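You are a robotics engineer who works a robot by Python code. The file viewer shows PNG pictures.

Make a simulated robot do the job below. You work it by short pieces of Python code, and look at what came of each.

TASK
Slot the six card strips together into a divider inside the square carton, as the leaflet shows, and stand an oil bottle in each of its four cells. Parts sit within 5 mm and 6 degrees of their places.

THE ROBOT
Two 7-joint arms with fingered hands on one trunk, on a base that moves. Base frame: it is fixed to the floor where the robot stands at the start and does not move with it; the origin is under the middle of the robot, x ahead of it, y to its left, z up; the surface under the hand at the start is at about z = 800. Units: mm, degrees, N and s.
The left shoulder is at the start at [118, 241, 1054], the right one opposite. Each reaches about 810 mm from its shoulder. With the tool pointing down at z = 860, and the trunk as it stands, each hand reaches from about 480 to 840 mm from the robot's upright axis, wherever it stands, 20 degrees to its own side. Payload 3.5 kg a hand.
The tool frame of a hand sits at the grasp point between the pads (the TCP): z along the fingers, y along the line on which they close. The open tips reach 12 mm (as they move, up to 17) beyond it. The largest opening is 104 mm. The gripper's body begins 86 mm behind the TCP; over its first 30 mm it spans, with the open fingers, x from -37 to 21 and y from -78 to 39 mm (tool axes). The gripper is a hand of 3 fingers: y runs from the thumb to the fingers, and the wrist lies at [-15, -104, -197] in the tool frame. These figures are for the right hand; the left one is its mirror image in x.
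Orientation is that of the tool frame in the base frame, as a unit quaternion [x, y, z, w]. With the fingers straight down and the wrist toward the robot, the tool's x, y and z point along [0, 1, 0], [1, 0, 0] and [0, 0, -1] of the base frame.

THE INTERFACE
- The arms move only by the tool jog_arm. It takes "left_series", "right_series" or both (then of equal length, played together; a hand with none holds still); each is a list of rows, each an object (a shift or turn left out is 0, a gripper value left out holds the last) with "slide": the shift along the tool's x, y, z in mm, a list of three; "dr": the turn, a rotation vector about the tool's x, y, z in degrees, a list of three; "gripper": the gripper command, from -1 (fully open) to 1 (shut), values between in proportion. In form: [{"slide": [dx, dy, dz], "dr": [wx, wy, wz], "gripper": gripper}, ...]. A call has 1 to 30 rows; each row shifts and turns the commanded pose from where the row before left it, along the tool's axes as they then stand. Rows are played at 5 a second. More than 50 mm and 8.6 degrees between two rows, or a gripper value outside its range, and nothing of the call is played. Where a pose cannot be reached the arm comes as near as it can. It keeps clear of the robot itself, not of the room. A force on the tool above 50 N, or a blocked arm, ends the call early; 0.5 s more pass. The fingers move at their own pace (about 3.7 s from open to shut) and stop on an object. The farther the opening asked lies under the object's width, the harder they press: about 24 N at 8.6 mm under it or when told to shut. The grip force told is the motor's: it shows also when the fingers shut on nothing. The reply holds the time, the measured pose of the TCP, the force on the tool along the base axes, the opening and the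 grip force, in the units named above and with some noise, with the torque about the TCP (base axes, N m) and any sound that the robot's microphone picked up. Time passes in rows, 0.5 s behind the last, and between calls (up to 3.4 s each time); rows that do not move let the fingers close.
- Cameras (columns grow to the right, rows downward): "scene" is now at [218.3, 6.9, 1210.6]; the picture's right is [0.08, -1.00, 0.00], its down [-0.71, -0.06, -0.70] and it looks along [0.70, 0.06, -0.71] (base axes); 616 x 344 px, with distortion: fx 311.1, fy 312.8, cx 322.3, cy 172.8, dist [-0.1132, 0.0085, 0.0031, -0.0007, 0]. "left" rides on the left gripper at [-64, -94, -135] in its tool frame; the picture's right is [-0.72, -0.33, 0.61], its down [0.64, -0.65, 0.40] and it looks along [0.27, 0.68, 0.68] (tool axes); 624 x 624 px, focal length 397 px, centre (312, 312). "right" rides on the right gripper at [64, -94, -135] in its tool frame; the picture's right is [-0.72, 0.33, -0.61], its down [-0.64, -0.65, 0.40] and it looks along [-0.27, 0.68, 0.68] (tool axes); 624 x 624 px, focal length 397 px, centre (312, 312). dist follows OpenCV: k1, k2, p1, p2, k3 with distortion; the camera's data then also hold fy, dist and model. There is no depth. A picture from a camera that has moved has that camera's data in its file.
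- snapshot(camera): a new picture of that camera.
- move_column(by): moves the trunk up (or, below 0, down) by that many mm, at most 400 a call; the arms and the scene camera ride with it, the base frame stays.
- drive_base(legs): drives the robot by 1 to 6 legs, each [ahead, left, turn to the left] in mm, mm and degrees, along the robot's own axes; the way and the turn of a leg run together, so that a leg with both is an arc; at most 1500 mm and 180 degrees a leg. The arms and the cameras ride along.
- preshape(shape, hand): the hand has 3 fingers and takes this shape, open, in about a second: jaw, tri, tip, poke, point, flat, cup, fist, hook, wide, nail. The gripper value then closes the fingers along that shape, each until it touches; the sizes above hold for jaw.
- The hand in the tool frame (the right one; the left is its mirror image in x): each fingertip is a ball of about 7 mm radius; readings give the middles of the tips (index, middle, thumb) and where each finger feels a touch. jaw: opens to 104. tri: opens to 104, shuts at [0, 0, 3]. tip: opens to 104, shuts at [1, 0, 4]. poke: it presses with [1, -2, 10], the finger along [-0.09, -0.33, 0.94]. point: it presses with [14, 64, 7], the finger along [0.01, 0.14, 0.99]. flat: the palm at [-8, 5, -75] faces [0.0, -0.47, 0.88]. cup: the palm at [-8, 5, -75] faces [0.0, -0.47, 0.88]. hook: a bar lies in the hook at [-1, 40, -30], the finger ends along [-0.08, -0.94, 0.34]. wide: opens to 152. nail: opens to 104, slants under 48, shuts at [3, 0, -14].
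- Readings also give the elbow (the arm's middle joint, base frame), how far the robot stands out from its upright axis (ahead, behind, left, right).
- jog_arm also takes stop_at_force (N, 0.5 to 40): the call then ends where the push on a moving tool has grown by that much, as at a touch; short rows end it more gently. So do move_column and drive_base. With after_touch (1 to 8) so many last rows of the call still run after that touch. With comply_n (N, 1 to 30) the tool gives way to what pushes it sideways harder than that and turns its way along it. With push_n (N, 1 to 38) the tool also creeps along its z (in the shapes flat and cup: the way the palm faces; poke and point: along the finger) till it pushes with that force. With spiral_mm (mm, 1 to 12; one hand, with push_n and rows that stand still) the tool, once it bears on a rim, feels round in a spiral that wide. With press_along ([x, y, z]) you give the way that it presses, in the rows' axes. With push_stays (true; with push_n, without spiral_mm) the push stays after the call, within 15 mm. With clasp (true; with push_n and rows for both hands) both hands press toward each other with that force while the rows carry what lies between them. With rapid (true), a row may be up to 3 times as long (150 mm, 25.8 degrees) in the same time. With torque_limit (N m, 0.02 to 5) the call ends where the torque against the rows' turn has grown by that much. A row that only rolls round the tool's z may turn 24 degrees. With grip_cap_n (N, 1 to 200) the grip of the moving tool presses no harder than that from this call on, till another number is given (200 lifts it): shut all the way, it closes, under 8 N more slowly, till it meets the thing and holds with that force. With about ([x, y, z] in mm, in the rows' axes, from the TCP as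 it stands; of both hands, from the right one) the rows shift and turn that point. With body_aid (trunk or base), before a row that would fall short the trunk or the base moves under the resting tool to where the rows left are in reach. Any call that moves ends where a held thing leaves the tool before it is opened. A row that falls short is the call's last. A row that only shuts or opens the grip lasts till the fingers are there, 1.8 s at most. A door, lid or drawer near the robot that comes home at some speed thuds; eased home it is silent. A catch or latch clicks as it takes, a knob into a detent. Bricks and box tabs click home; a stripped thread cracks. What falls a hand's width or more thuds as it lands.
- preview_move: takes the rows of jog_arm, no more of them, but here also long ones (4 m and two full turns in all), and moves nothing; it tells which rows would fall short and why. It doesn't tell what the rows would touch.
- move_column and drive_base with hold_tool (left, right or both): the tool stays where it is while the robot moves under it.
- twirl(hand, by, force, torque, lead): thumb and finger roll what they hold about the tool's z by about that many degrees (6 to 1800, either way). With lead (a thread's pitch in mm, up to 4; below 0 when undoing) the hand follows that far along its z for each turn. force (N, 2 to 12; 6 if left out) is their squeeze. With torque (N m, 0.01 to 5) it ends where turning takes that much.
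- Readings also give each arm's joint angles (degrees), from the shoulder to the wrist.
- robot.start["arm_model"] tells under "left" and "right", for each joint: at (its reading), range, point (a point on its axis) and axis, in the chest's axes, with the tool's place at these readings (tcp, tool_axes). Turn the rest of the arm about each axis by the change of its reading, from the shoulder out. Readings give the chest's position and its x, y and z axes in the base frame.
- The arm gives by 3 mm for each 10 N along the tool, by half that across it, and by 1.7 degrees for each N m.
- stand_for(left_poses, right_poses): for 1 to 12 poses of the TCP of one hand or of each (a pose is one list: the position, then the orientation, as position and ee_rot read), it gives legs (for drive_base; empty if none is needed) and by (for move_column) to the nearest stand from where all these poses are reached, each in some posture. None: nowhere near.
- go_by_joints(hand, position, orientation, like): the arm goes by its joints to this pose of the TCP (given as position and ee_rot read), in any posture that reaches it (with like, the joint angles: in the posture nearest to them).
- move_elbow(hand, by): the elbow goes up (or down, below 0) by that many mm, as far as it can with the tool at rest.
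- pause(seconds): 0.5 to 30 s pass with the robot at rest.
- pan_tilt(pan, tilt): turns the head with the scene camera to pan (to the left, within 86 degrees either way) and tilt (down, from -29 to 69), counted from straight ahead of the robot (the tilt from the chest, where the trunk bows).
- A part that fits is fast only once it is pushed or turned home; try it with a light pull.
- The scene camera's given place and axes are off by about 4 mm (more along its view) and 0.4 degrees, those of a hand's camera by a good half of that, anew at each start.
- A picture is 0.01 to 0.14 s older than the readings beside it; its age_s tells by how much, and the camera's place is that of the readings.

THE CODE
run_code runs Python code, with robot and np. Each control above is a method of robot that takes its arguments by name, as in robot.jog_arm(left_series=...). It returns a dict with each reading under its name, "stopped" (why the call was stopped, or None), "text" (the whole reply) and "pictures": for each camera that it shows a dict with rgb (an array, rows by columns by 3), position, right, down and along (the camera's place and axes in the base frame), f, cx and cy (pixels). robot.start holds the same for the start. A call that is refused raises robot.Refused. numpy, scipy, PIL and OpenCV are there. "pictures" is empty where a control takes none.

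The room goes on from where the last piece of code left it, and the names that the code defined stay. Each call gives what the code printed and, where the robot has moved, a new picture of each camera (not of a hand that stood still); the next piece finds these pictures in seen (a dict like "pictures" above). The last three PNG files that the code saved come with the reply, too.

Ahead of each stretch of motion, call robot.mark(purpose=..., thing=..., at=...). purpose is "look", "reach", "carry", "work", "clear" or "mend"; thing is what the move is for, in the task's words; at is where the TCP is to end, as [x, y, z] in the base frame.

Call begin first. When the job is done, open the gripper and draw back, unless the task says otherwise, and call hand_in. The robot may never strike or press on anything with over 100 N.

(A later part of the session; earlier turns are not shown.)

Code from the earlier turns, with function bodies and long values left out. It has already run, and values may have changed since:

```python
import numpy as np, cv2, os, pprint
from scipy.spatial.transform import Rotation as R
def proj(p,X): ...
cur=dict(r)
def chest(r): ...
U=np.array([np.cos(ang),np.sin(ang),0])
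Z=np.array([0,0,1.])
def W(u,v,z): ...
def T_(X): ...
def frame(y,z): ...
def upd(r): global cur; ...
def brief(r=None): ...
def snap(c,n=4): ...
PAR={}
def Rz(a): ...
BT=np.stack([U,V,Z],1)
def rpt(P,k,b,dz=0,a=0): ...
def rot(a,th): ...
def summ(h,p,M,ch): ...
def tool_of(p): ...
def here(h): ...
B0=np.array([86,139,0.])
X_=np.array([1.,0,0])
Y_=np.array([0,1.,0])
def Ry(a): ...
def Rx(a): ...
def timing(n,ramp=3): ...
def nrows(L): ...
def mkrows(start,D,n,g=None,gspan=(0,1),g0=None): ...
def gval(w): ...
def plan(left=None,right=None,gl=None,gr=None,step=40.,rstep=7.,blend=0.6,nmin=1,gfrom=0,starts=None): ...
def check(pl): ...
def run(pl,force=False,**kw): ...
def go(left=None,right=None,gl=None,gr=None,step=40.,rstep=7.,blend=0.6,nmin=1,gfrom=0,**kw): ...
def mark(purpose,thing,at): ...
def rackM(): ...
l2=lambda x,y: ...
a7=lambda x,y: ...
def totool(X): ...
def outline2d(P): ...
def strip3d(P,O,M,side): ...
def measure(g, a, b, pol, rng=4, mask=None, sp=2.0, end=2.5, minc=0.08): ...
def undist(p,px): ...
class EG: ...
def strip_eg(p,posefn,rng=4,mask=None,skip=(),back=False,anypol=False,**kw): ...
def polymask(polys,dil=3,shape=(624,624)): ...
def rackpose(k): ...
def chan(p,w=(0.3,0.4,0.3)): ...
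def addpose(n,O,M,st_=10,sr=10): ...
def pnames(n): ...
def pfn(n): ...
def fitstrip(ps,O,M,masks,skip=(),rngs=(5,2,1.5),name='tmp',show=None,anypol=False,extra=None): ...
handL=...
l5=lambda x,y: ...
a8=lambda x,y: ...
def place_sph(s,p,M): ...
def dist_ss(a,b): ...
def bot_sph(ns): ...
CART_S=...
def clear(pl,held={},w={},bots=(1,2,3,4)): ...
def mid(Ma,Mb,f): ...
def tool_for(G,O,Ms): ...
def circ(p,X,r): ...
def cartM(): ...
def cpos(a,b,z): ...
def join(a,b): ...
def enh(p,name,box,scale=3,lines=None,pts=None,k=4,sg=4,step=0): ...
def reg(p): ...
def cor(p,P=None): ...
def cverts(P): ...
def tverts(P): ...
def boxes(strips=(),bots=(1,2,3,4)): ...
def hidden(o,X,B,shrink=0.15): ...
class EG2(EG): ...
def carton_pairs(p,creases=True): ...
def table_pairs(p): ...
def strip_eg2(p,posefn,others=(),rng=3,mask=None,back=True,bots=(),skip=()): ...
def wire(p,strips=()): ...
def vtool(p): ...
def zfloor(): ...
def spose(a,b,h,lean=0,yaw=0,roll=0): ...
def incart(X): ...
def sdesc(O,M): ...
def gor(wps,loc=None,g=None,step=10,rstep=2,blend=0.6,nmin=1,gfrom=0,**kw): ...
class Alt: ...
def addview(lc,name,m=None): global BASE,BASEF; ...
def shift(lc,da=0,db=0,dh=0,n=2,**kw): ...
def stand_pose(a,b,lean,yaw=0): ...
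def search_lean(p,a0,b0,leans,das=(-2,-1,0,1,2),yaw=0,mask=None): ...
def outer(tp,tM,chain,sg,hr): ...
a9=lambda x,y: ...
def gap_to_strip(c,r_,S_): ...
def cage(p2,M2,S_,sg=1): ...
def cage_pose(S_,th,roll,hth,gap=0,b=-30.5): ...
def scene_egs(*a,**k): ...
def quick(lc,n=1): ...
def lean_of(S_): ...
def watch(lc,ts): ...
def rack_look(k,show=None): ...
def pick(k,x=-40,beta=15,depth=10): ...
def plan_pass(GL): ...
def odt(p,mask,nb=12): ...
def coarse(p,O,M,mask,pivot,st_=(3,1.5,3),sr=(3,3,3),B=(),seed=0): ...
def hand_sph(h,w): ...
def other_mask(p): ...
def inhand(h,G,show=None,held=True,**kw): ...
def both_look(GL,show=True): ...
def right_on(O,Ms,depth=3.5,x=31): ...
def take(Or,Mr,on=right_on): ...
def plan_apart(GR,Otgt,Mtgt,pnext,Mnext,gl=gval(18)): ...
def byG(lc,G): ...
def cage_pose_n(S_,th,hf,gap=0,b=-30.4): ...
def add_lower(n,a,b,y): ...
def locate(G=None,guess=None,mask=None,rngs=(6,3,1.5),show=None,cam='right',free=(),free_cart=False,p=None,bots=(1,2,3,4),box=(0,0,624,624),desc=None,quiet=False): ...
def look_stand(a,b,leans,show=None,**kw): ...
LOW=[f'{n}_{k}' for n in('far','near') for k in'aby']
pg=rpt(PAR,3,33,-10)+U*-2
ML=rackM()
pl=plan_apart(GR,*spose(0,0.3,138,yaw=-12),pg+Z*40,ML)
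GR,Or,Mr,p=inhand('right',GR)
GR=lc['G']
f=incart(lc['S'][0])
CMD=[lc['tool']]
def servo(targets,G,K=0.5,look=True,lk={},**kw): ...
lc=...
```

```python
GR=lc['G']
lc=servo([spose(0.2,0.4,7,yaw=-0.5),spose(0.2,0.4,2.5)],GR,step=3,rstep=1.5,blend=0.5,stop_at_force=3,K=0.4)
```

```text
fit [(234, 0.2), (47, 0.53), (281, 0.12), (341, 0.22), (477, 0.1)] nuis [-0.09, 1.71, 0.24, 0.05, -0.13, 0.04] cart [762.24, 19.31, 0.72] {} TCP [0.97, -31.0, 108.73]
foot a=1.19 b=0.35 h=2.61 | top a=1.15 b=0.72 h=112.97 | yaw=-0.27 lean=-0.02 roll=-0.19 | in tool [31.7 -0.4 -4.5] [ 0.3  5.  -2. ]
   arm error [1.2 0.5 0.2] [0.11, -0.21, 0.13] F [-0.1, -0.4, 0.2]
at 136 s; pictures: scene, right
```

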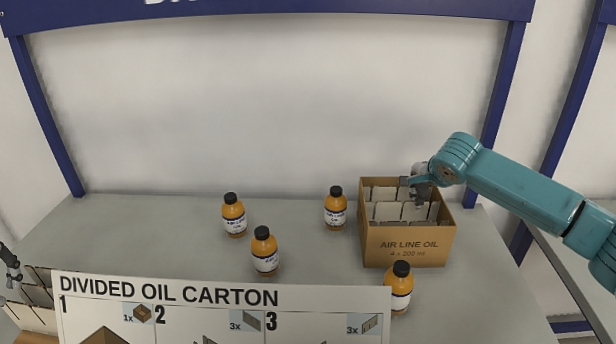

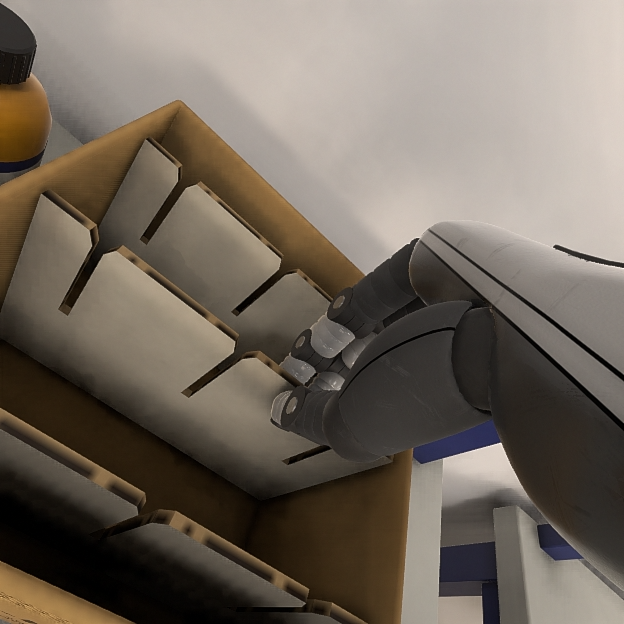

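```python
GR=lc['G']
lc=servo([spose(0.1,0.6,0.5)],GR,step=1.5,K=0.35)
```

```text
fit [(244, 0.2), (36, 0.5), (283, 0.12), (339, 0.24), (454, 0.11)] nuis [0.69, 1.12, -0.39, 0.09, 0.07, 0.08] cart [762.24, 19.31, 0.72] {} TCP [0.28, -31.03, 106.24]
foot a=0.64 b=0.41 h=0.16 | top a=0.41 b=0.69 h=110.52 | yaw=-0.32 lean=-0.12 roll=-0.15 | in tool [31.7 -0.4 -4.6] [ 0.3  5.  -2. ]
   arm error [ 0.5  0.1 -0.3] [-0.06, -0.14, -0.32] F [0.1, -1.0, 0.2]
at 136 s; pictures: scene
```

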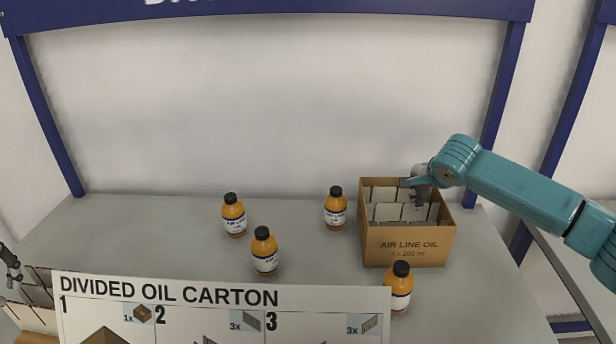

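```python
mark('clear','card strip',lc['tool'][0]+Z*35)
upd(robot.jog_arm(right_series=[{'gripper':gval(9)}])); upd(robot.pause(seconds=2))
print(cur['right_grip_width'],cur['right_fingertips'],cur.get('right_touch'))
lc=look_stand(0.6,0.55,np.arange(-2,2.1,0.3))
```

```text
8.9 [[6.3, 11.0, 4.9], [-10.8, 11.0, 4.1], [-0.1, -13.1, 3.2]] None
[(455, 0.0, np.float64(0.40000000000000036)), (455, 0.0, np.float64(0.10000000000000053)), (454, 0.6, np.float64(-0.19999999999999973))]
fit [(243, 0.18), (35, 0.51), (283, 0.12), (340, 0.23), (448, 0.11)] nuis [0.68, 1.09, -0.36, 0.07, 0.06, 0.08] cart [762.24, 19.31, 0.72] {} TCP [0.33, -31.0, 106.17]
foot a=0.60 b=0.44 h=0.03 | top a=0.56 b=0.55 h=110.39 | yaw=-0.01 lean=-0.02 roll=-0.05 | in tool [31.5 -0.3 -4.5] [ 0.4  5.  -1.7]
gaps th 2.6 ix 3.6 md 2.5 h th 102.1 ix 103.2 md 103.6 wall 51.4 body 47
at 140 s; pictures: scene, right
```

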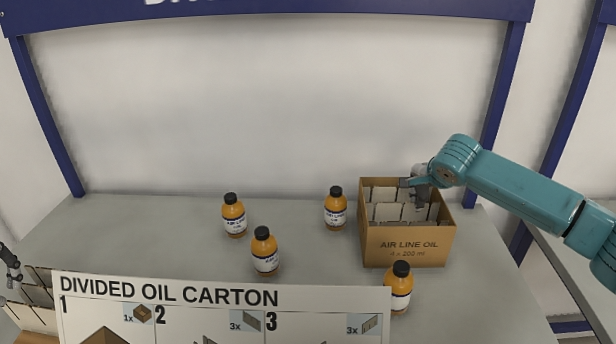

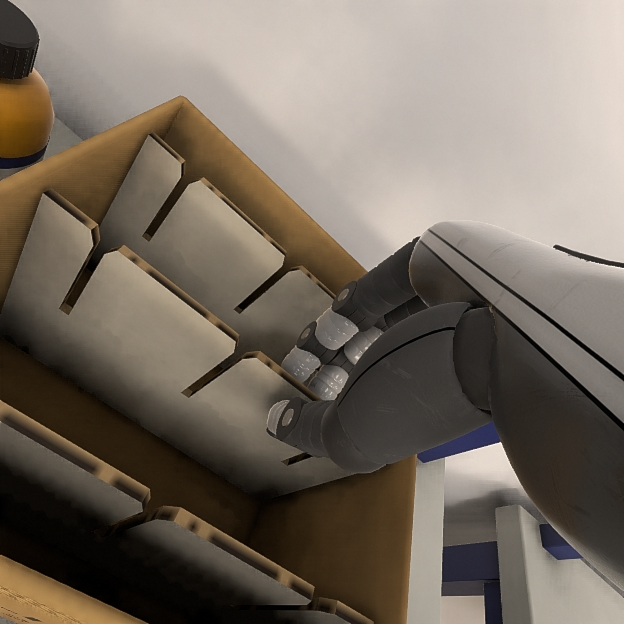

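```python
add_lower('mid',0.58,0.5,0.0); LOW=[f'{n}_{k}' for n in('far','near','mid') for k in'aby']
tp,tM=lc['tool']; gor([(tp+Z*35,tM)],lc,step=3.5)
lc=locate(free=LOW)
MsF=rot(X_,10)@frame(X_,-Y_); CF=B0+[520,-30,1195]; OF=CF-MsF[:,2]*55
def flip_on(O,Ms,depth=8,x=-31): return O+Ms@[x,0.3,PAR['sH']-depth],Ms@Ry(180)@(Rx(4.5)@Rz(-1.2)).T@Ry(-20)
GLf=(np.array([-33,0.,-10]),Rx(3.5))
pL,MLh=tool_for(GLf,OF,MsF); pR,MR=flip_on(OF,MsF); print(MLh[:,2],MR[:,2],T_(pL),T_(pR),summ('left',pL,MLh,chest(cur)),summ('right',pR,MR,chest(cur)))
Gup=(MR.T@(OF-pR),MR.T@MsF)
def upose(b,h,a=0,yaw=0,lean=0,roll=0):
    "cross strip, slots down: middle of the slotted edge at (a,b), h over the floor"
    Mc=cartM(); M=frame(Mc[:,0],Z)@Rz(yaw)@Rx(lean)@Ry(roll); return cpos(a,b,zfloor()+h),M
def udesc(O,M):
    f=incart(O); t=incart(O+M[:,2]*PAR['sH']); e=R.from_matrix(upose(0,0)[1].T@M).as_euler('ZXY',degrees=True)
    return f'foot a={f[0]:.2f} b={f[1]:.2f} h={f[2]:.2f} | top a={t[0]:.2f} b={t[1]:.2f} | yaw={e[0]:.2f} lean={e[1]:.2f} roll={e[2]:.2f}'
for b in(-65,0,65):
    for h in(135,0):
        p_,M_=tool_for(Gup,*upose(b,h)); print(b,h,incart(p_),summ('right',p_,M_,chest(cur)),'cam',incart(p_+M_@[64,-94,-135]),'body',round(dist_ss(place_sph(hand_sph('right',8)[15:],p_,M_),CART_S)))
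```

```text
fit [(202, 0.14), (36, 0.34), (263, 0.12), (262, 0.21), (448, 0.12)] nuis [-0.86, 1.24, 0.65, -0.02, -0.09, 0.04] cart [762.24, 19.31, 0.72] {'far_a': 65.16, 'far_b': 0.33, 'far_y': -0.15, 'near_a': -64.77, 'near_b': 0.79, 'near_y': 0.29, 'mid_a': 0.58, 'mid_b': 0.38, 'mid_y': -0.01} TCP [1.03, -30.53, 142.36]
[ 0.1 -1.  -0.2] [ 0.1  1.  -0.2] [ 508.   367.7 1170.3] [ 544.7  272.4 1217.3] d333[-15,125] d337[-25,135]
-65 135 [-31.  -64.7 237.4] d511[-160,155] cam [-139.4 -164.4  334.6] body 145
-65 0 [-31.  -64.7 102.4] d516[-145,165] cam [-139.4 -164.4  199.6] body 12
0 135 [-31.    0.3 237.4] d498[-150,120] cam [-139.4  -99.4  334.6] body 150
0 0 [-31.    0.3 102.4] d504[-145,155] cam [-139.4  -99.4  199.6] body 35
65 135 [-31.   65.3 237.4] d493[-145,120] cam [-139.4  -34.4  334.6] body 150
65 0 [-31.   65.3 102.4] d499[-140,120] cam [-139.4  -34.4  199.6] body 34
at 143 s; pictures: scene, right
```

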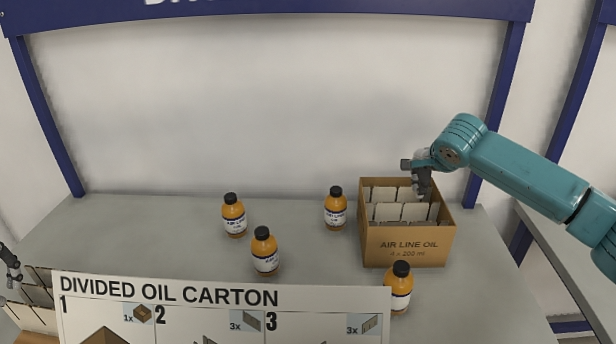

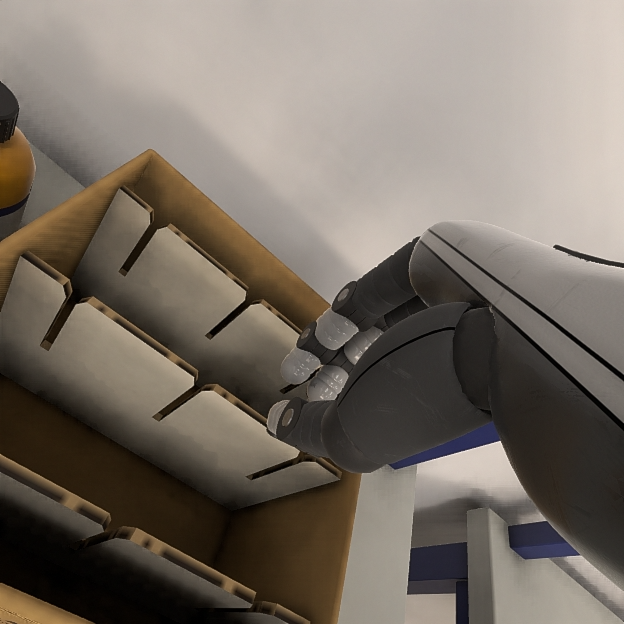

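```python
def rack_look(k,show=None):
    p=snap('left'); O,M=rackpose(k)(PAR); O=O+M@[-1,-1.8,-1.3]; q=cor(p)
    rk=proj(q,[O+M@np.array(x) for x in[(-80,-2,88),(80,-2,88),(80,-25,125),(-80,-25,125),(-80,-2,125)]]); m=polymask([handL,rk])
    O1,M1=coarse(p,O,M,m,O,st_=(2,2,2),sr=(.3,.3,.3))
    O1,M1=fitstrip(p,O1,M1,m,skip=(20,),rngs=(3,1.5),show=show); print('vs model',M.T@(O1-O),R.from_matrix(M.T@M1).as_rotvec(degrees=True))
    assert np.linalg.norm(O1-O)<5
    return O1,M1,tool_of(p)
def pick(k,x=33,beta=0,depth=9):
    O,M,T0=rack_look(k); Mg=M@Ry(beta); pg=O+M@[x,0.3,depth]
    mark('reach','card strip',pg)
    r=run(plan(left=[(pg-M[:,1]*0.9,Mg)],gl=gval(12.5),step=5,starts={'left':T0}),stop_at_force=4)
    assert not r['stopped']
    O,M,T0=rack_look(k,'a.png'); d=T0[1].T@(O+M@[x,0.3,depth]-T0[0]); print('trim',d)
    upd(robot.jog_arm(left_series=[{'slide':[float(v) for v in d*0.7],'gripper':1},{'gripper':1}],grip_cap_n=12))
    print(cur['left_grip_width'],cur['left_grasp_force'],cur.get('left_touch'),cur['left_contact_force'])
    assert cur['left_grasp_force']>6 and len(cur.get('left_touch',[]))>=2
pick(3)
def plan_flip(GL):
    pl0,Ml0=here('left'); pr0,Mr0=here('right'); pL,MLh=tool_for(GL,OF,MsF); pR,MR=flip_on(OF,MsF,-40); u0,v0,_=T_(pl0)
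    a=plan(left=[(pl0+Z*40,Ml0)],right=[(pr0+Z*30,Mr0)],step=12)
    b=plan(left=[(W(u0,v0,1110),mid(Ml0,MLh,0.05)),(W(510,600,1225),mid(Ml0,MLh,0.45)),(pL,MLh)],right=[(pr0+Z*140-U*50,mid(Mr0,MR,0.2)),(pR+[0,-80,0],mid(Mr0,MR,0.85)),(pR,MR)],gr=gval(24),blend=1.2,starts={'left':(pl0+Z*40,Ml0),'right':(pr0+Z*30,Mr0)})
    return join(a,b)
pl=plan_flip(GLf); clear(pl,{'left':GLf},{'right':24}); print(check(pl))
```

```text
coarse [ 0.1 -1.1  0.3 -0.2 -0.1 -0.1] score 0.04
rms 0.53 tmp_t0=-0.01(0.03) tmp_t1=0.18(0.05) tmp_t2=0.20(0.10) tmp_r0=0.22(0.05) tmp_r1=0.11(0.03) tmp_r2=0.12(0.02)
n [312]
vs model [ 0.1 -1.   0.5] [-0.  0.  0.]
coarse [ 0.  -1.3  0.2  0.  -0.   0.1] score 0.02
rms 0.48 tmp_t0=0.02(0.02) tmp_t1=-0.04(0.05) tmp_t2=0.37(0.07) tmp_r0=-0.04(0.05) tmp_r1=-0.06(0.03) tmp_r2=-0.06(0.02)
n [326]
vs model [ 0.1 -1.4  0.5] [-0.  -0.1 -0. ]
trim [0.6 3.  1.1]
0.0 12.0 [[-6.3, 0.7, 4.2], [10.8, 0.7, 4.3], [0.4, -3.3, 3.0]] [-0.1, -0.1, -0.7]
25 rows {'leftobj-leaf': (45, 11), 'right-carton': (47, 0), 'leftobj-right': (31, 24)}
(True, ['every row is in reach'])
at 146 s; pictures: scene, left, a.png
```

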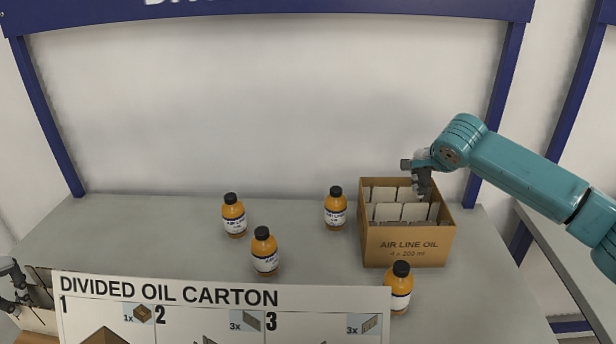

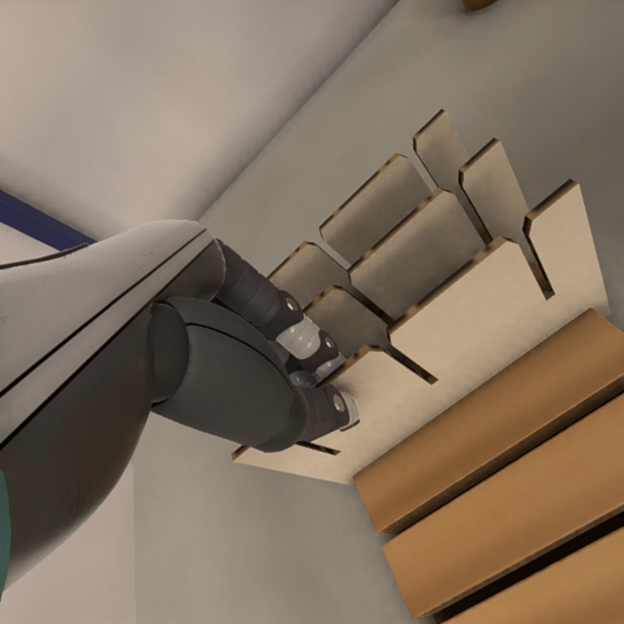

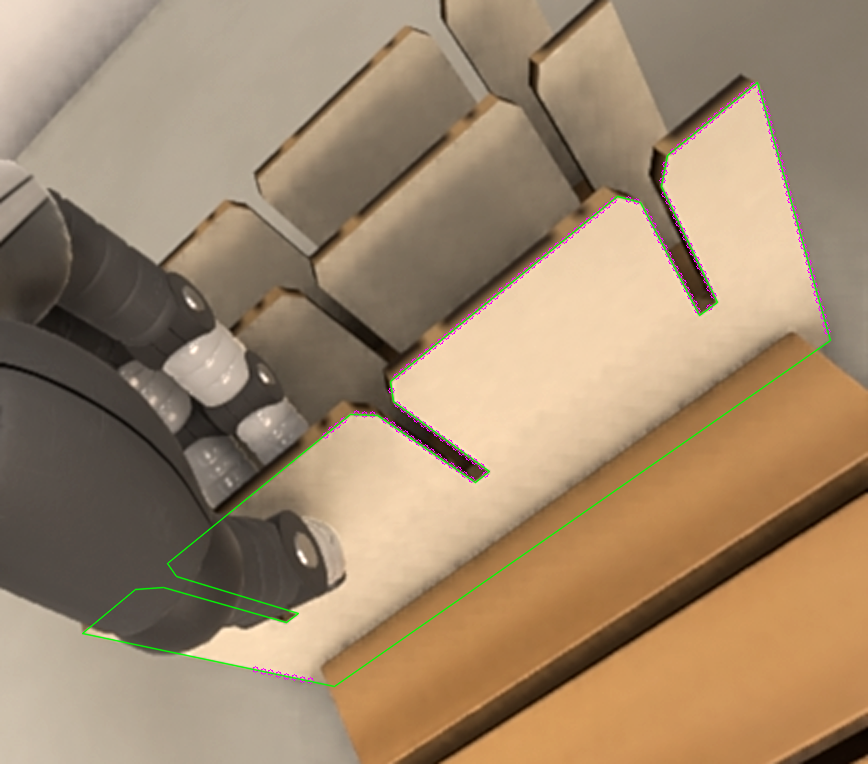

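```python
mark('carry','card strip',tool_for(GLf,OF,MsF)[0])
run(pl); print(cur['left_grasp_force'],cur.get('left_touch')); brief()
GL,GR,Or,Mr=both_look(GLf)
```

```text
12.3 [[-5.1, 2.0, 3.2], [9.5, 2.2, 3.1], [-0.1, -2.4, 3.6]]
t 152.0 stopped None chest [139.4, 138.3, 1180.6] base [82.3, 140.3, 0.2]
left uvz [ 507.2  364.9 1170.1] F [-1.3, -0.4, -0.5] w 0.9 gf 12.3 q [74.9, 47.4, -59.3, 122.3, 44.3, -33.7, 120.1] elbow [ 133.4  680.  1103.3] tips [[-5.0, 7.3, 4.0], [11.3, 7.6, 4.0], [0.2, -7.2, 2.9]]
right uvz [ 561.6  227.7 1208.4] F [-0.3, -0.1, 0.0] w 23.8 gf 0.0 q [59.9, 55.9, -29.9, 119.5, 80.7, -41.5, 87.8] elbow [ 417.4 -205.6 1082.9] tips [[5.6, 19.0, 3.1], [-11.5, 18.6, 4.2], [1.1, -20.0, 2.6]]
left_touch [[-5.1, 2.0, 3.2], [9.5, 2.2, 3.1], [-0.1, -2.4, 3.6]]
left joints allow a turn about the tool's z of [360.0, -150.0]
right joints allow a turn about the tool's z of [150.0, -210.0]
coarse [-0.3  1.6 -0.7 -0.   0.3 -0.8] score 0.05
left n 436 rms 0.26 strip in tool [-33.4   2.1  -9.8] [ 0.2  3.4 -0.8] TCP in strip [33.4 -1.  10.1]
coarse [ 0.3 -0.1  1.6  0.3 -0.2 -0. ] score 0.12
right n 368 rms 0.16 strip in tool [ 18.7 -10.5 148.7] [-159.9   -4.3   -0.2] TCP in strip [-33.6  -0.7 146.5]
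left vs right [0.6 0.1 1.1] [ 0.2 -0.2 -0.1]
at 152 s; pictures: scene, right, left, a.png, b.png
```

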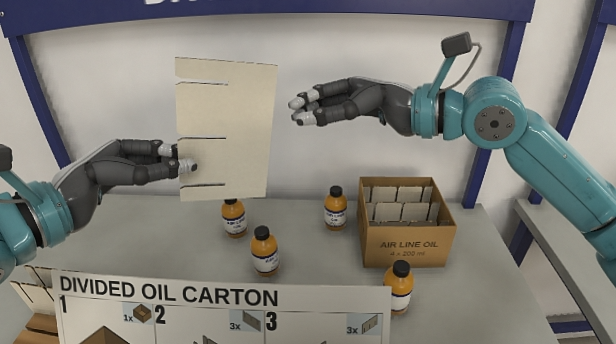

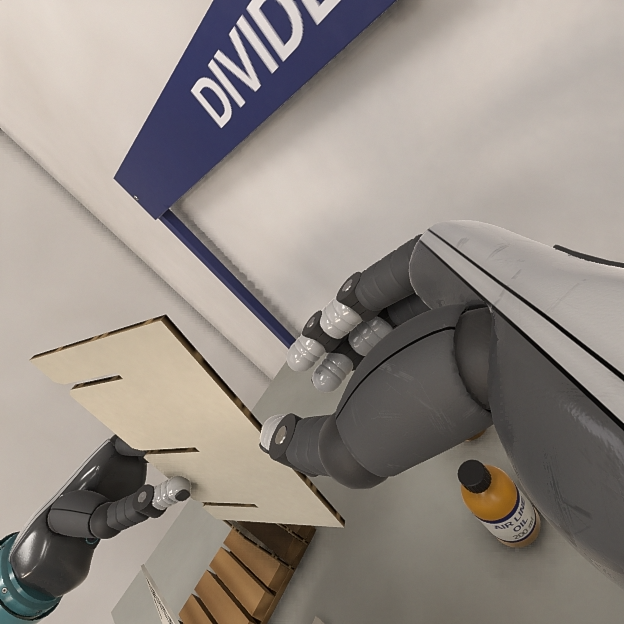

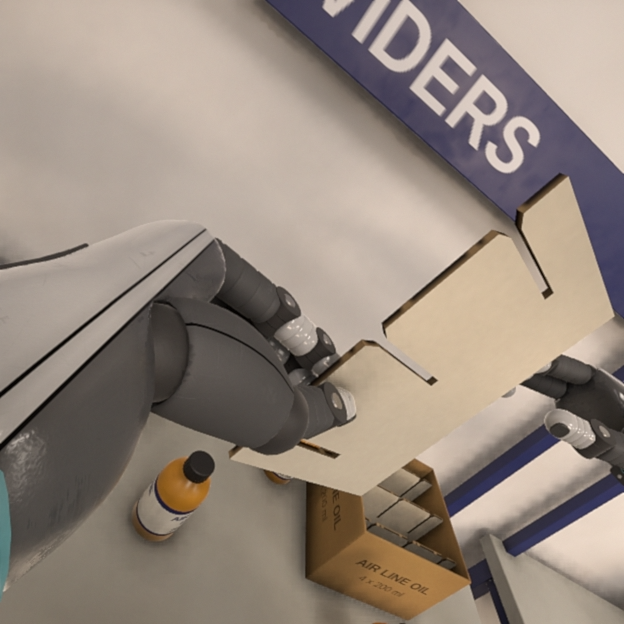

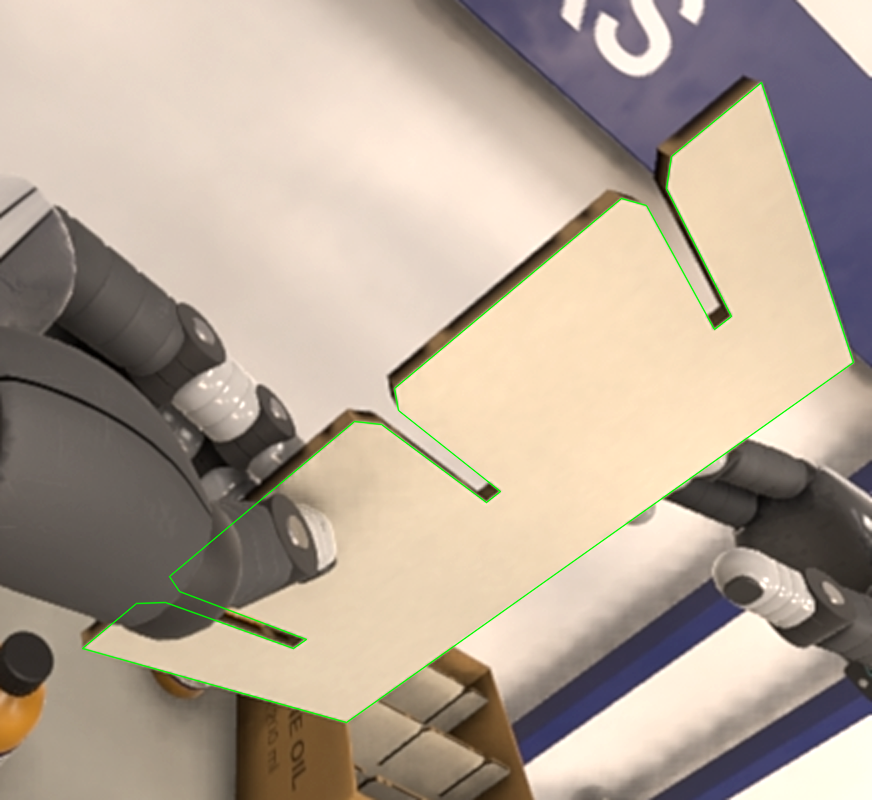

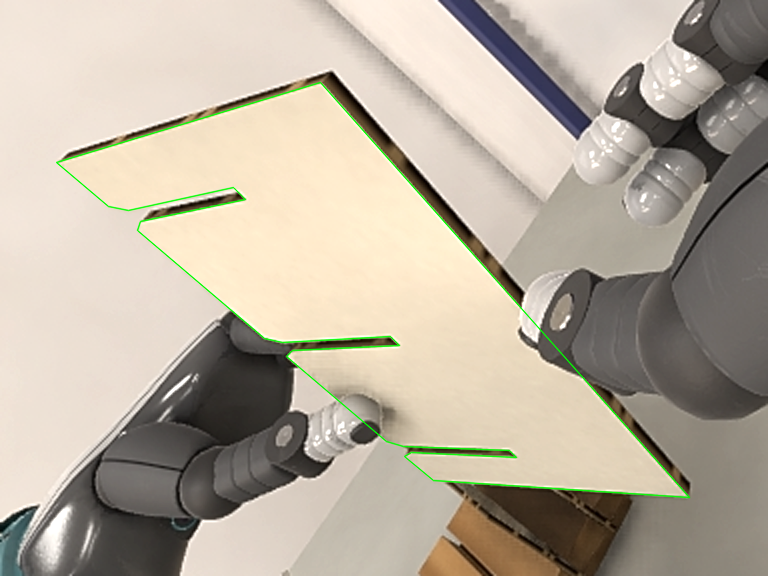

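```python
GR,Or,Mr=take(Or,Mr,flip_on)
def plan_apart2(GR,Otgt,Mtgt,pnext,Mnext,gl=gval(18),wl=None):
    pl0,Ml0=here('left'); pr0,Mr0=here('right'); pR,MR=tool_for(GR,Otgt,Mtgt)
    pb=pl0-Ml0[:,2]*42; un,vn,_=T_(pnext)
    o=plan(left=[(pl0,Ml0)],right=[(pr0,Mr0)],gl=gl,nmin=2)
    a=plan(left=[(pb,Ml0)],right=[(pr0,Mr0)],gl=gl,step=17)
    b=plan(left=wl or [(W(490,600,1185),mid(Ml0,Mnext,0.45)),(W(un,vn,1120),mid(Ml0,Mnext,0.92)),(pnext,Mnext)],right=[(pR+Z*70,mid(Mr0,MR,0.88)),(pR,MR)],blend=1.2,starts={'left':(pb,Ml0),'right':(pr0,Mr0)})
    return join(join(o,a),b)
pg=rpt(PAR,4,33,-10)+U*-3
pl=plan_apart2(GR,*upose(0.55,140),pg+Z*40,rackM()); clear(pl,{'right':GR},{'left':18,'right':4}); print(check(pl))
```

```text
coarse [ 1.2 -1.  -0.6  0.  -0.1 -0.2] score 0.13
right n 352 rms 0.17 strip in tool [  7.8  -6.9 107.1] [-159.9   -4.5    1.4] TCP in strip [-29.6  -0.5 103.5]
trim [1.8 0.7 0.6]
7.0 [[5.8, -0.2, 3.9], [-12.0, 0.8, 3.5], [0.1, -3.3, 3.7]] [1.2, -0.5, -0.1]
coarse [ 1.4 -0.7  0.5  0.6 -0.5 -0.5] score 0.15
right n 353 rms 0.17 strip in tool [  5.6  -6.9 107. ] [-160.4   -3.8    1. ] TCP in strip [-30.6   0.5 102.9]
26 rows {'rightobj-carton': (17, 25), 'rightobj-wall': (48, 25), 'left-rightobj': (7, 0)}
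(True, ['every row is in reach'])
at 155 s; pictures: scene, right
```

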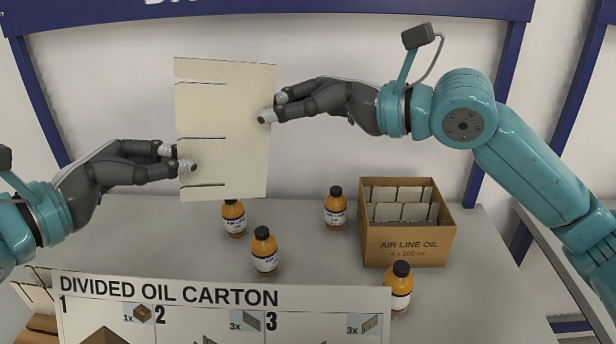

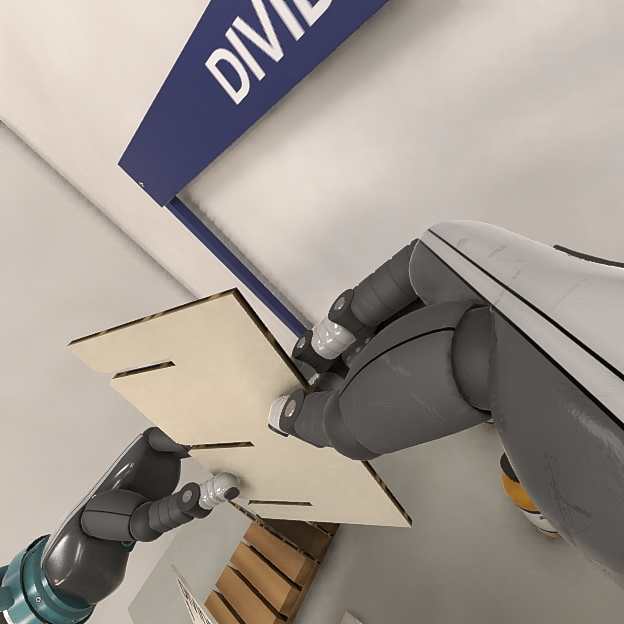

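```python
pl=plan_apart2(GR,*upose(0.55,143),pg+Z*40,rackM())
mark('carry','card strip',tool_for(GR,*upose(0.5,0))[0])
run(pl); print(cur['right_grasp_force'],cur.get('right_touch'),cur['right_joint angles'])
GR,Or,Mr,p=inhand('right',GR)
lc=locate(GR,p=p,show='a.png',desc=udesc,free=LOW); GR=lc['G']; CMD[0]=lc['tool']
```

```text
10.4 [[6.1, 2.3, 3.3], [-10.2, 2.0, 4.1], [-0.1, -2.3, 2.8]] [74.6, 54.5, -37.3, 72.9, 92.4, -79.8, -64.4]
coarse [-0.3  1.   2.3  1.5  1.5 -4.3] score 0.11
right n 426 rms 0.24 strip in tool [  7.7  -4.7 106.2] [-159.4   -2.1   -3.6] TCP in strip [-30.2  -1.1 102.2]
fit [(196, 0.2), (29, 0.25), (155, 0.13), (149, 0.19), (265, 0.19), (426, 0.24)] nuis [-0.7, -0.23, -0.91, -0.26, -0.05, -0.02] cart [762.24, 19.31, 0.72] {'far_a': 65.08, 'far_b': 0.33, 'far_y': -0.21, 'near_a': -64.66, 'near_b': 1.67, 'near_y': 0.35, 'mid_a': 0.68, 'mid_b': 0.62, 'mid_y': 0.1} TCP [-31.14, -0.33, 244.6]
foot a=-2.74 b=1.39 h=141.87 | top a=-0.85 b=-1.99 | yaw=-4.72 lean=1.67 roll=1.13 | in tool [  7.7  -4.7 106.2] [-159.4   -2.1   -3.6]
at 162 s; pictures: scene, right, left, a.png
```

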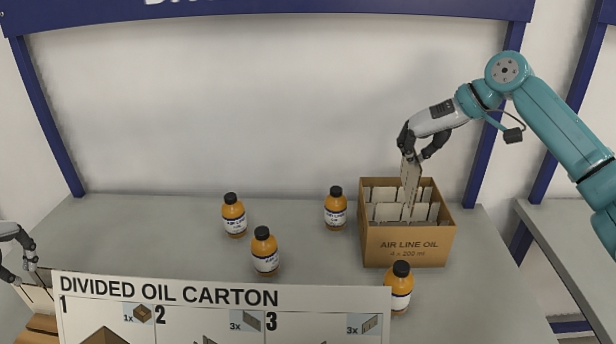

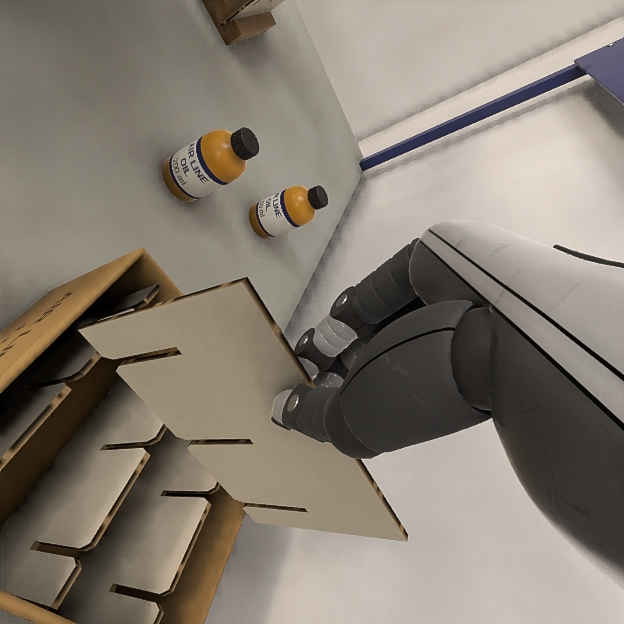

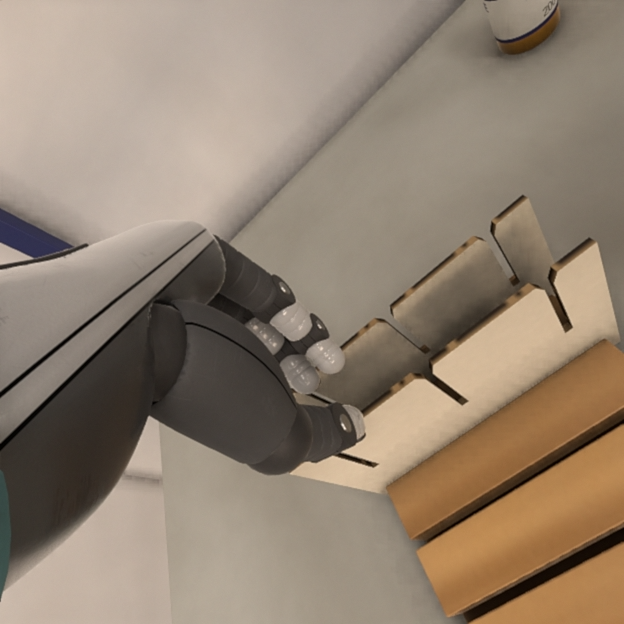

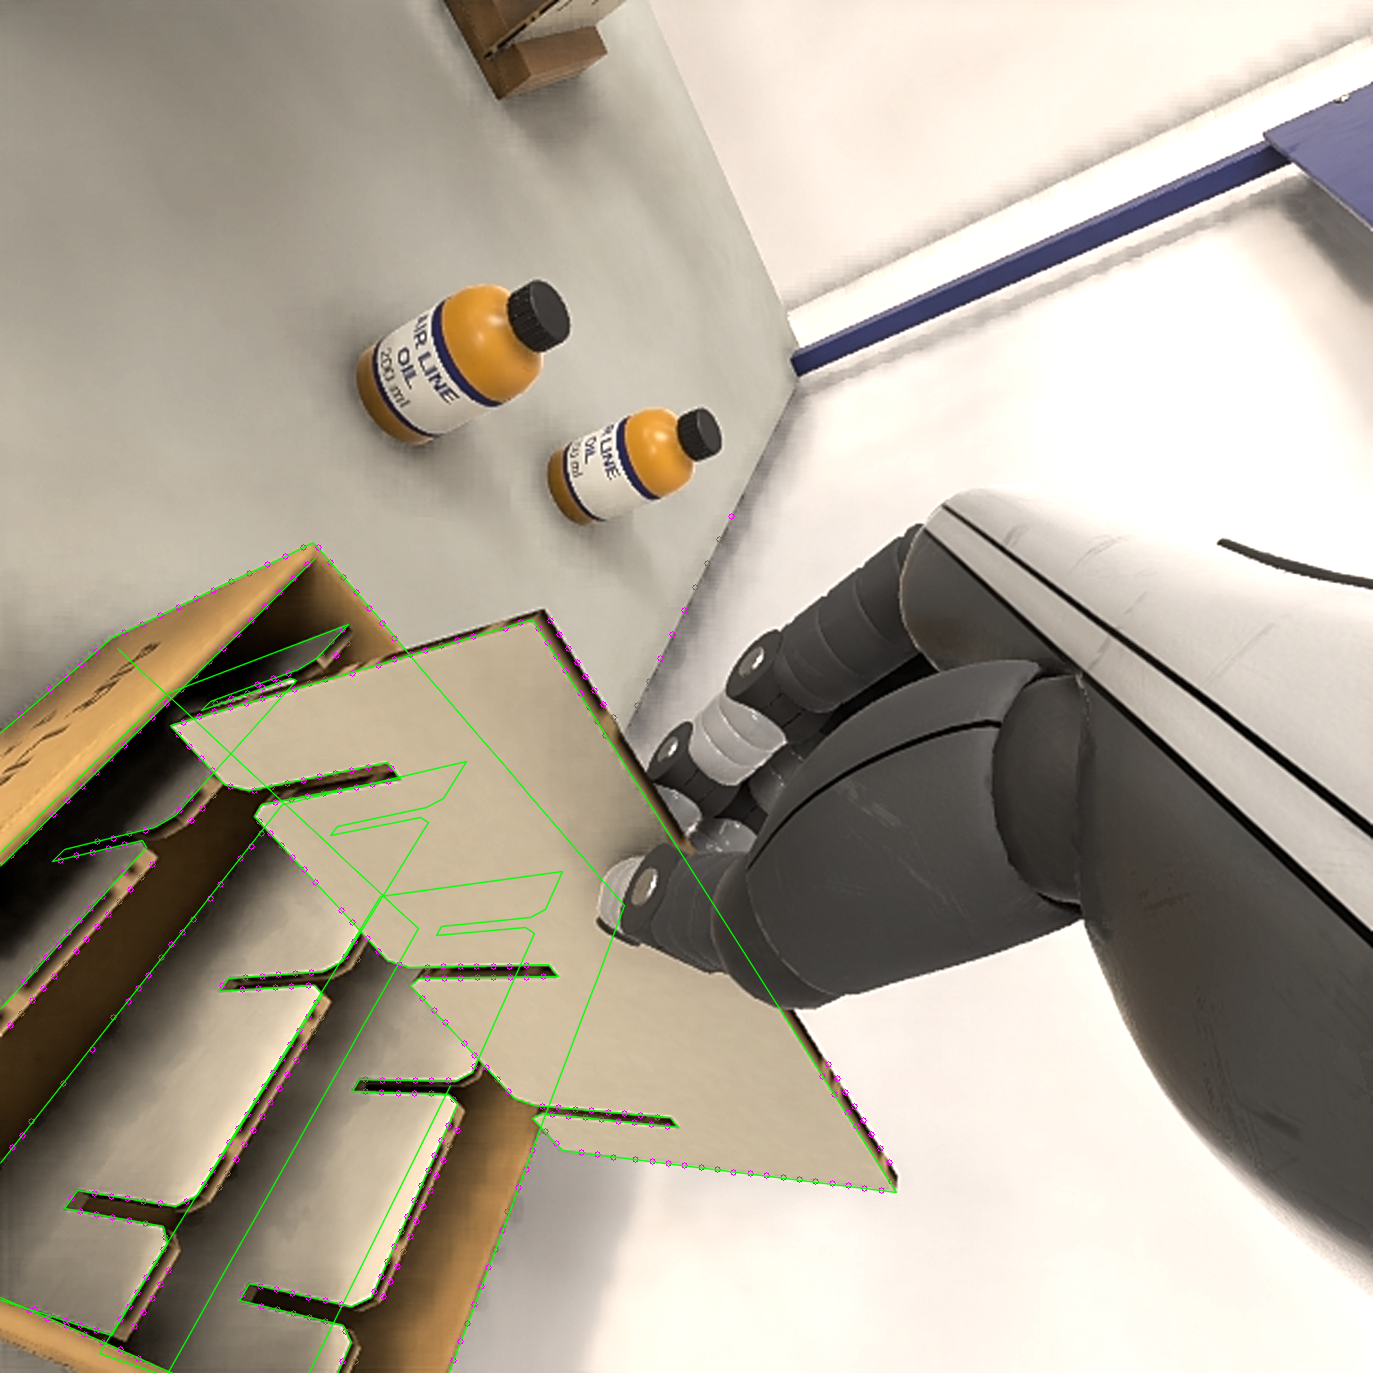

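```python
PAR.update(far_a=65.15,far_b=0.38,far_y=-0.17,mid_a=0.6,mid_b=0.48,mid_y=0.0,near_a=-64.75,near_b=1.0,near_y=0.3)
lc=locate(GR,p=p,desc=udesc); GR=lc['G']; CMD[0]=lc['tool']; UK=dict(desc=udesc)
lc=servo([upose(0.55,126,a=0.1,yaw=-12),upose(0.55,116,a=0.1,yaw=-12)],GR,step=3.5,rstep=1.6,blend=0.4,stop_at_force=2.5,lk=UK)
```

```text
fit [(192, 0.27), (28, 0.13), (155, 0.14), (162, 0.23), (262, 0.2), (426, 0.24)] nuis [-0.98, -0.03, -0.95, -0.21, -0.04, -0.09] cart [762.24, 19.31, 0.72] {} TCP [-31.21, -0.42, 244.41]
foot a=-2.73 b=1.33 h=141.70 | top a=-0.92 b=-2.05 | yaw=-4.65 lean=1.67 roll=1.08 | in tool [  7.7  -4.7 106.2] [-159.4   -2.1   -3.6]
fit [(191, 0.27), (30, 0.14), (153, 0.15), (187, 0.23), (292, 0.18), (444, 0.2)] nuis [-0.83, -0.6, -1.45, -0.03, 0.02, 0.2] cart [762.24, 19.31, 0.72] {} TCP [-29.66, 4.06, 219.0]
foot a=0.02 b=-1.13 h=116.75 | top a=0.14 b=-1.25 | yaw=-12.02 lean=0.05 roll=0.08 | in tool [  7.7  -4.6 106.2] [-159.4   -2.1   -3.6]
   arm error [-0.  -1.7  0.8] [-0.0, 0.02, 0.05] F [-0.1, 0.4, -0.2]
at 164 s; pictures: scene, right
```

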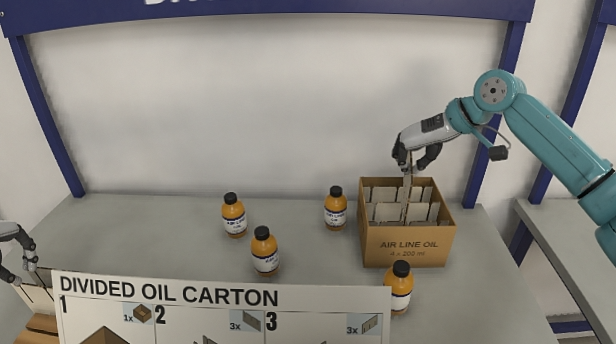

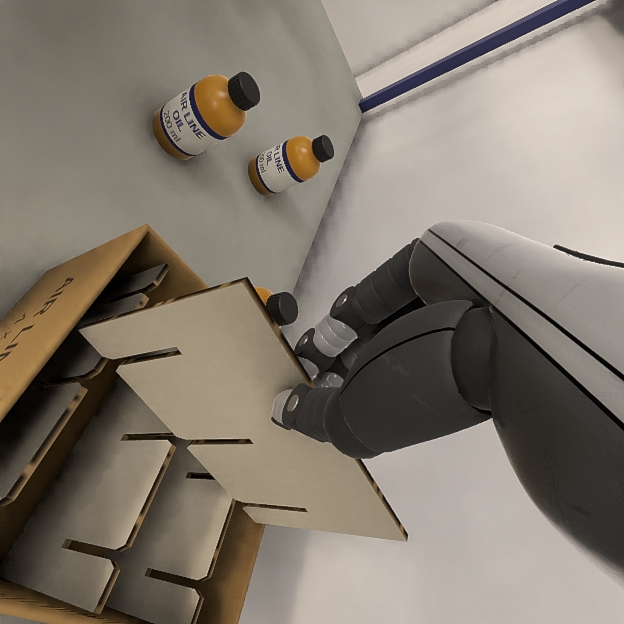

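```python
GR=lc['G']
lc=servo([upose(0.6,113.5,a=0.2,yaw=-0.25)],GR,step=3,rstep=1.6,stop_at_force=2.5,K=0.45,lk=dict(desc=udesc,show='a.png',box=(0,200,430,624)))
```

```text
fit [(220, 0.26), (5, 0.09), (159, 0.13), (178, 0.21), (262, 0.17), (417, 0.26)] nuis [-1.06, -1.28, -0.89, -0.06, -0.03, 0.11] cart [762.24, 19.31, 0.72] {} TCP [-29.69, -0.48, 215.8]
foot a=0.70 b=-0.12 h=113.57 | top a=0.45 b=0.42 | yaw=-0.44 lean=-0.28 roll=-0.13 | in tool [  7.7  -4.6 106.3] [-159.4   -2.1   -3.6]
   arm error [ 0.4 -0.2  0.1] [0.31, -0.05, 0.04] F [0.3, 0.2, -0.5]
at 167 s; pictures: scene, right, a.png
```

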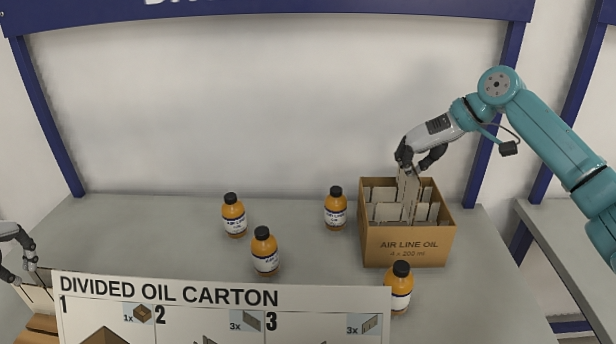

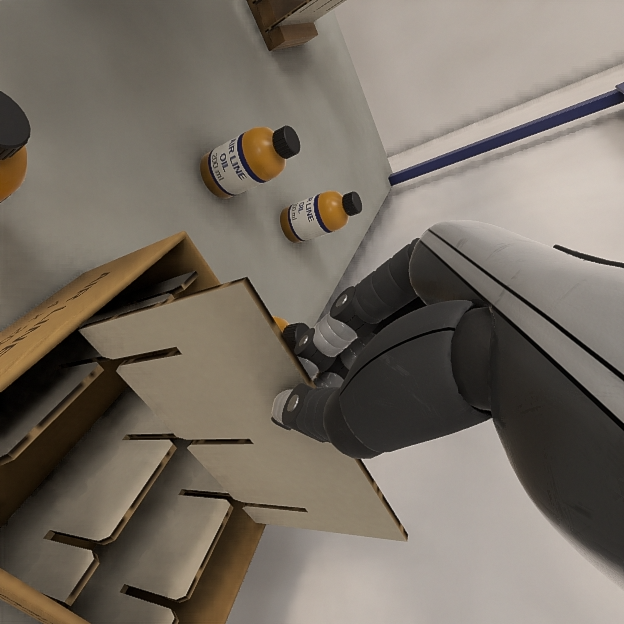

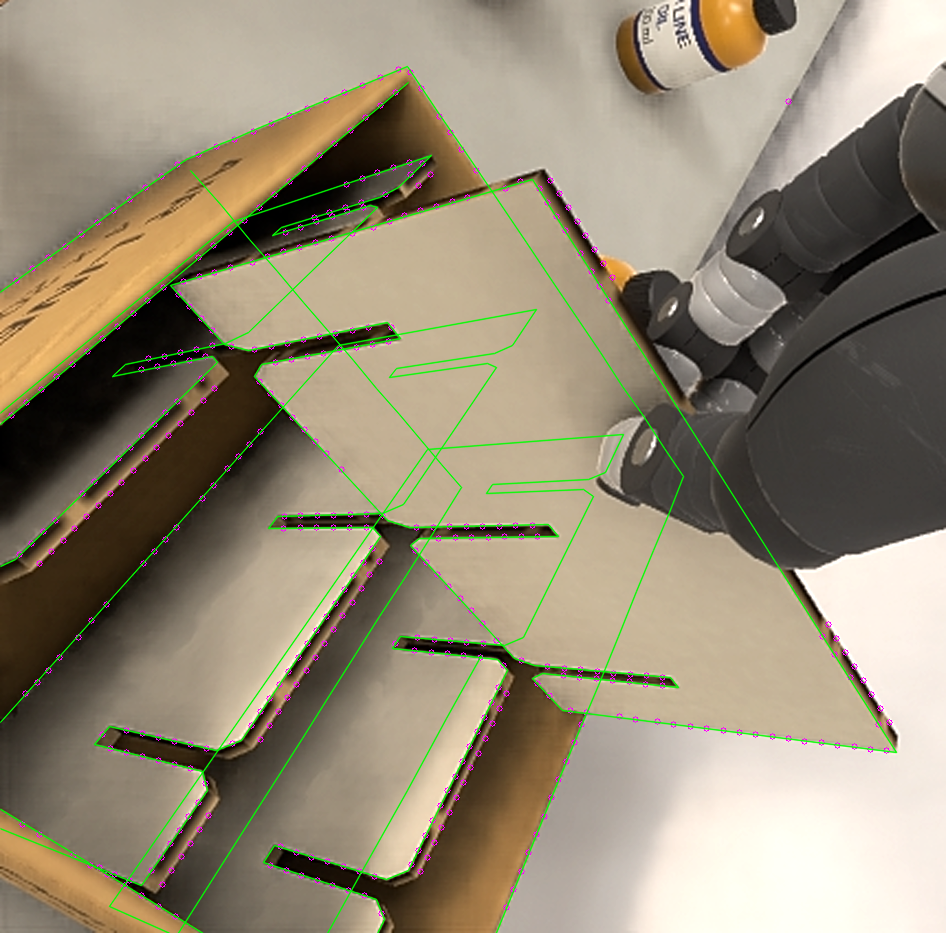

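```python
GR=lc['G']; LEAN=['far_l','mid_l','near_l']
mark('work','card strip',tool_for(GR,*upose(0.5,0))[0])
lc=servo([upose(0.6,90,a=0.25,yaw=-0.25)],GR,step=2,stop_at_force=2.5,K=0.4,lk=dict(desc=udesc,show='a.png',box=(0,200,430,624),free=LEAN))
```

```text
fit [(276, 0.26), (3, 0.14), (145, 0.11), (198, 0.22), (256, 0.21), (372, 0.27)] nuis [-2.39, -0.55, 0.0, -0.02, -0.09, 0.08] cart [762.24, 19.31, 0.72] {'far_l': -0.0, 'mid_l': -0.04, 'near_l': 0.02} TCP [-29.7, -1.84, 192.85]
foot a=0.62 b=-1.44 h=90.57 | top a=0.56 b=-0.98 | yaw=-0.52 lean=-0.24 roll=-0.04 | in tool [  7.7  -4.5 106.3] [-159.4   -2.1   -3.6]
   arm error [ 0.2 -1.5  0.6] [0.34, -0.08, 0.16] F [0.0, 0.1, 0.4]
at 170 s; pictures: scene, right, a.png
```

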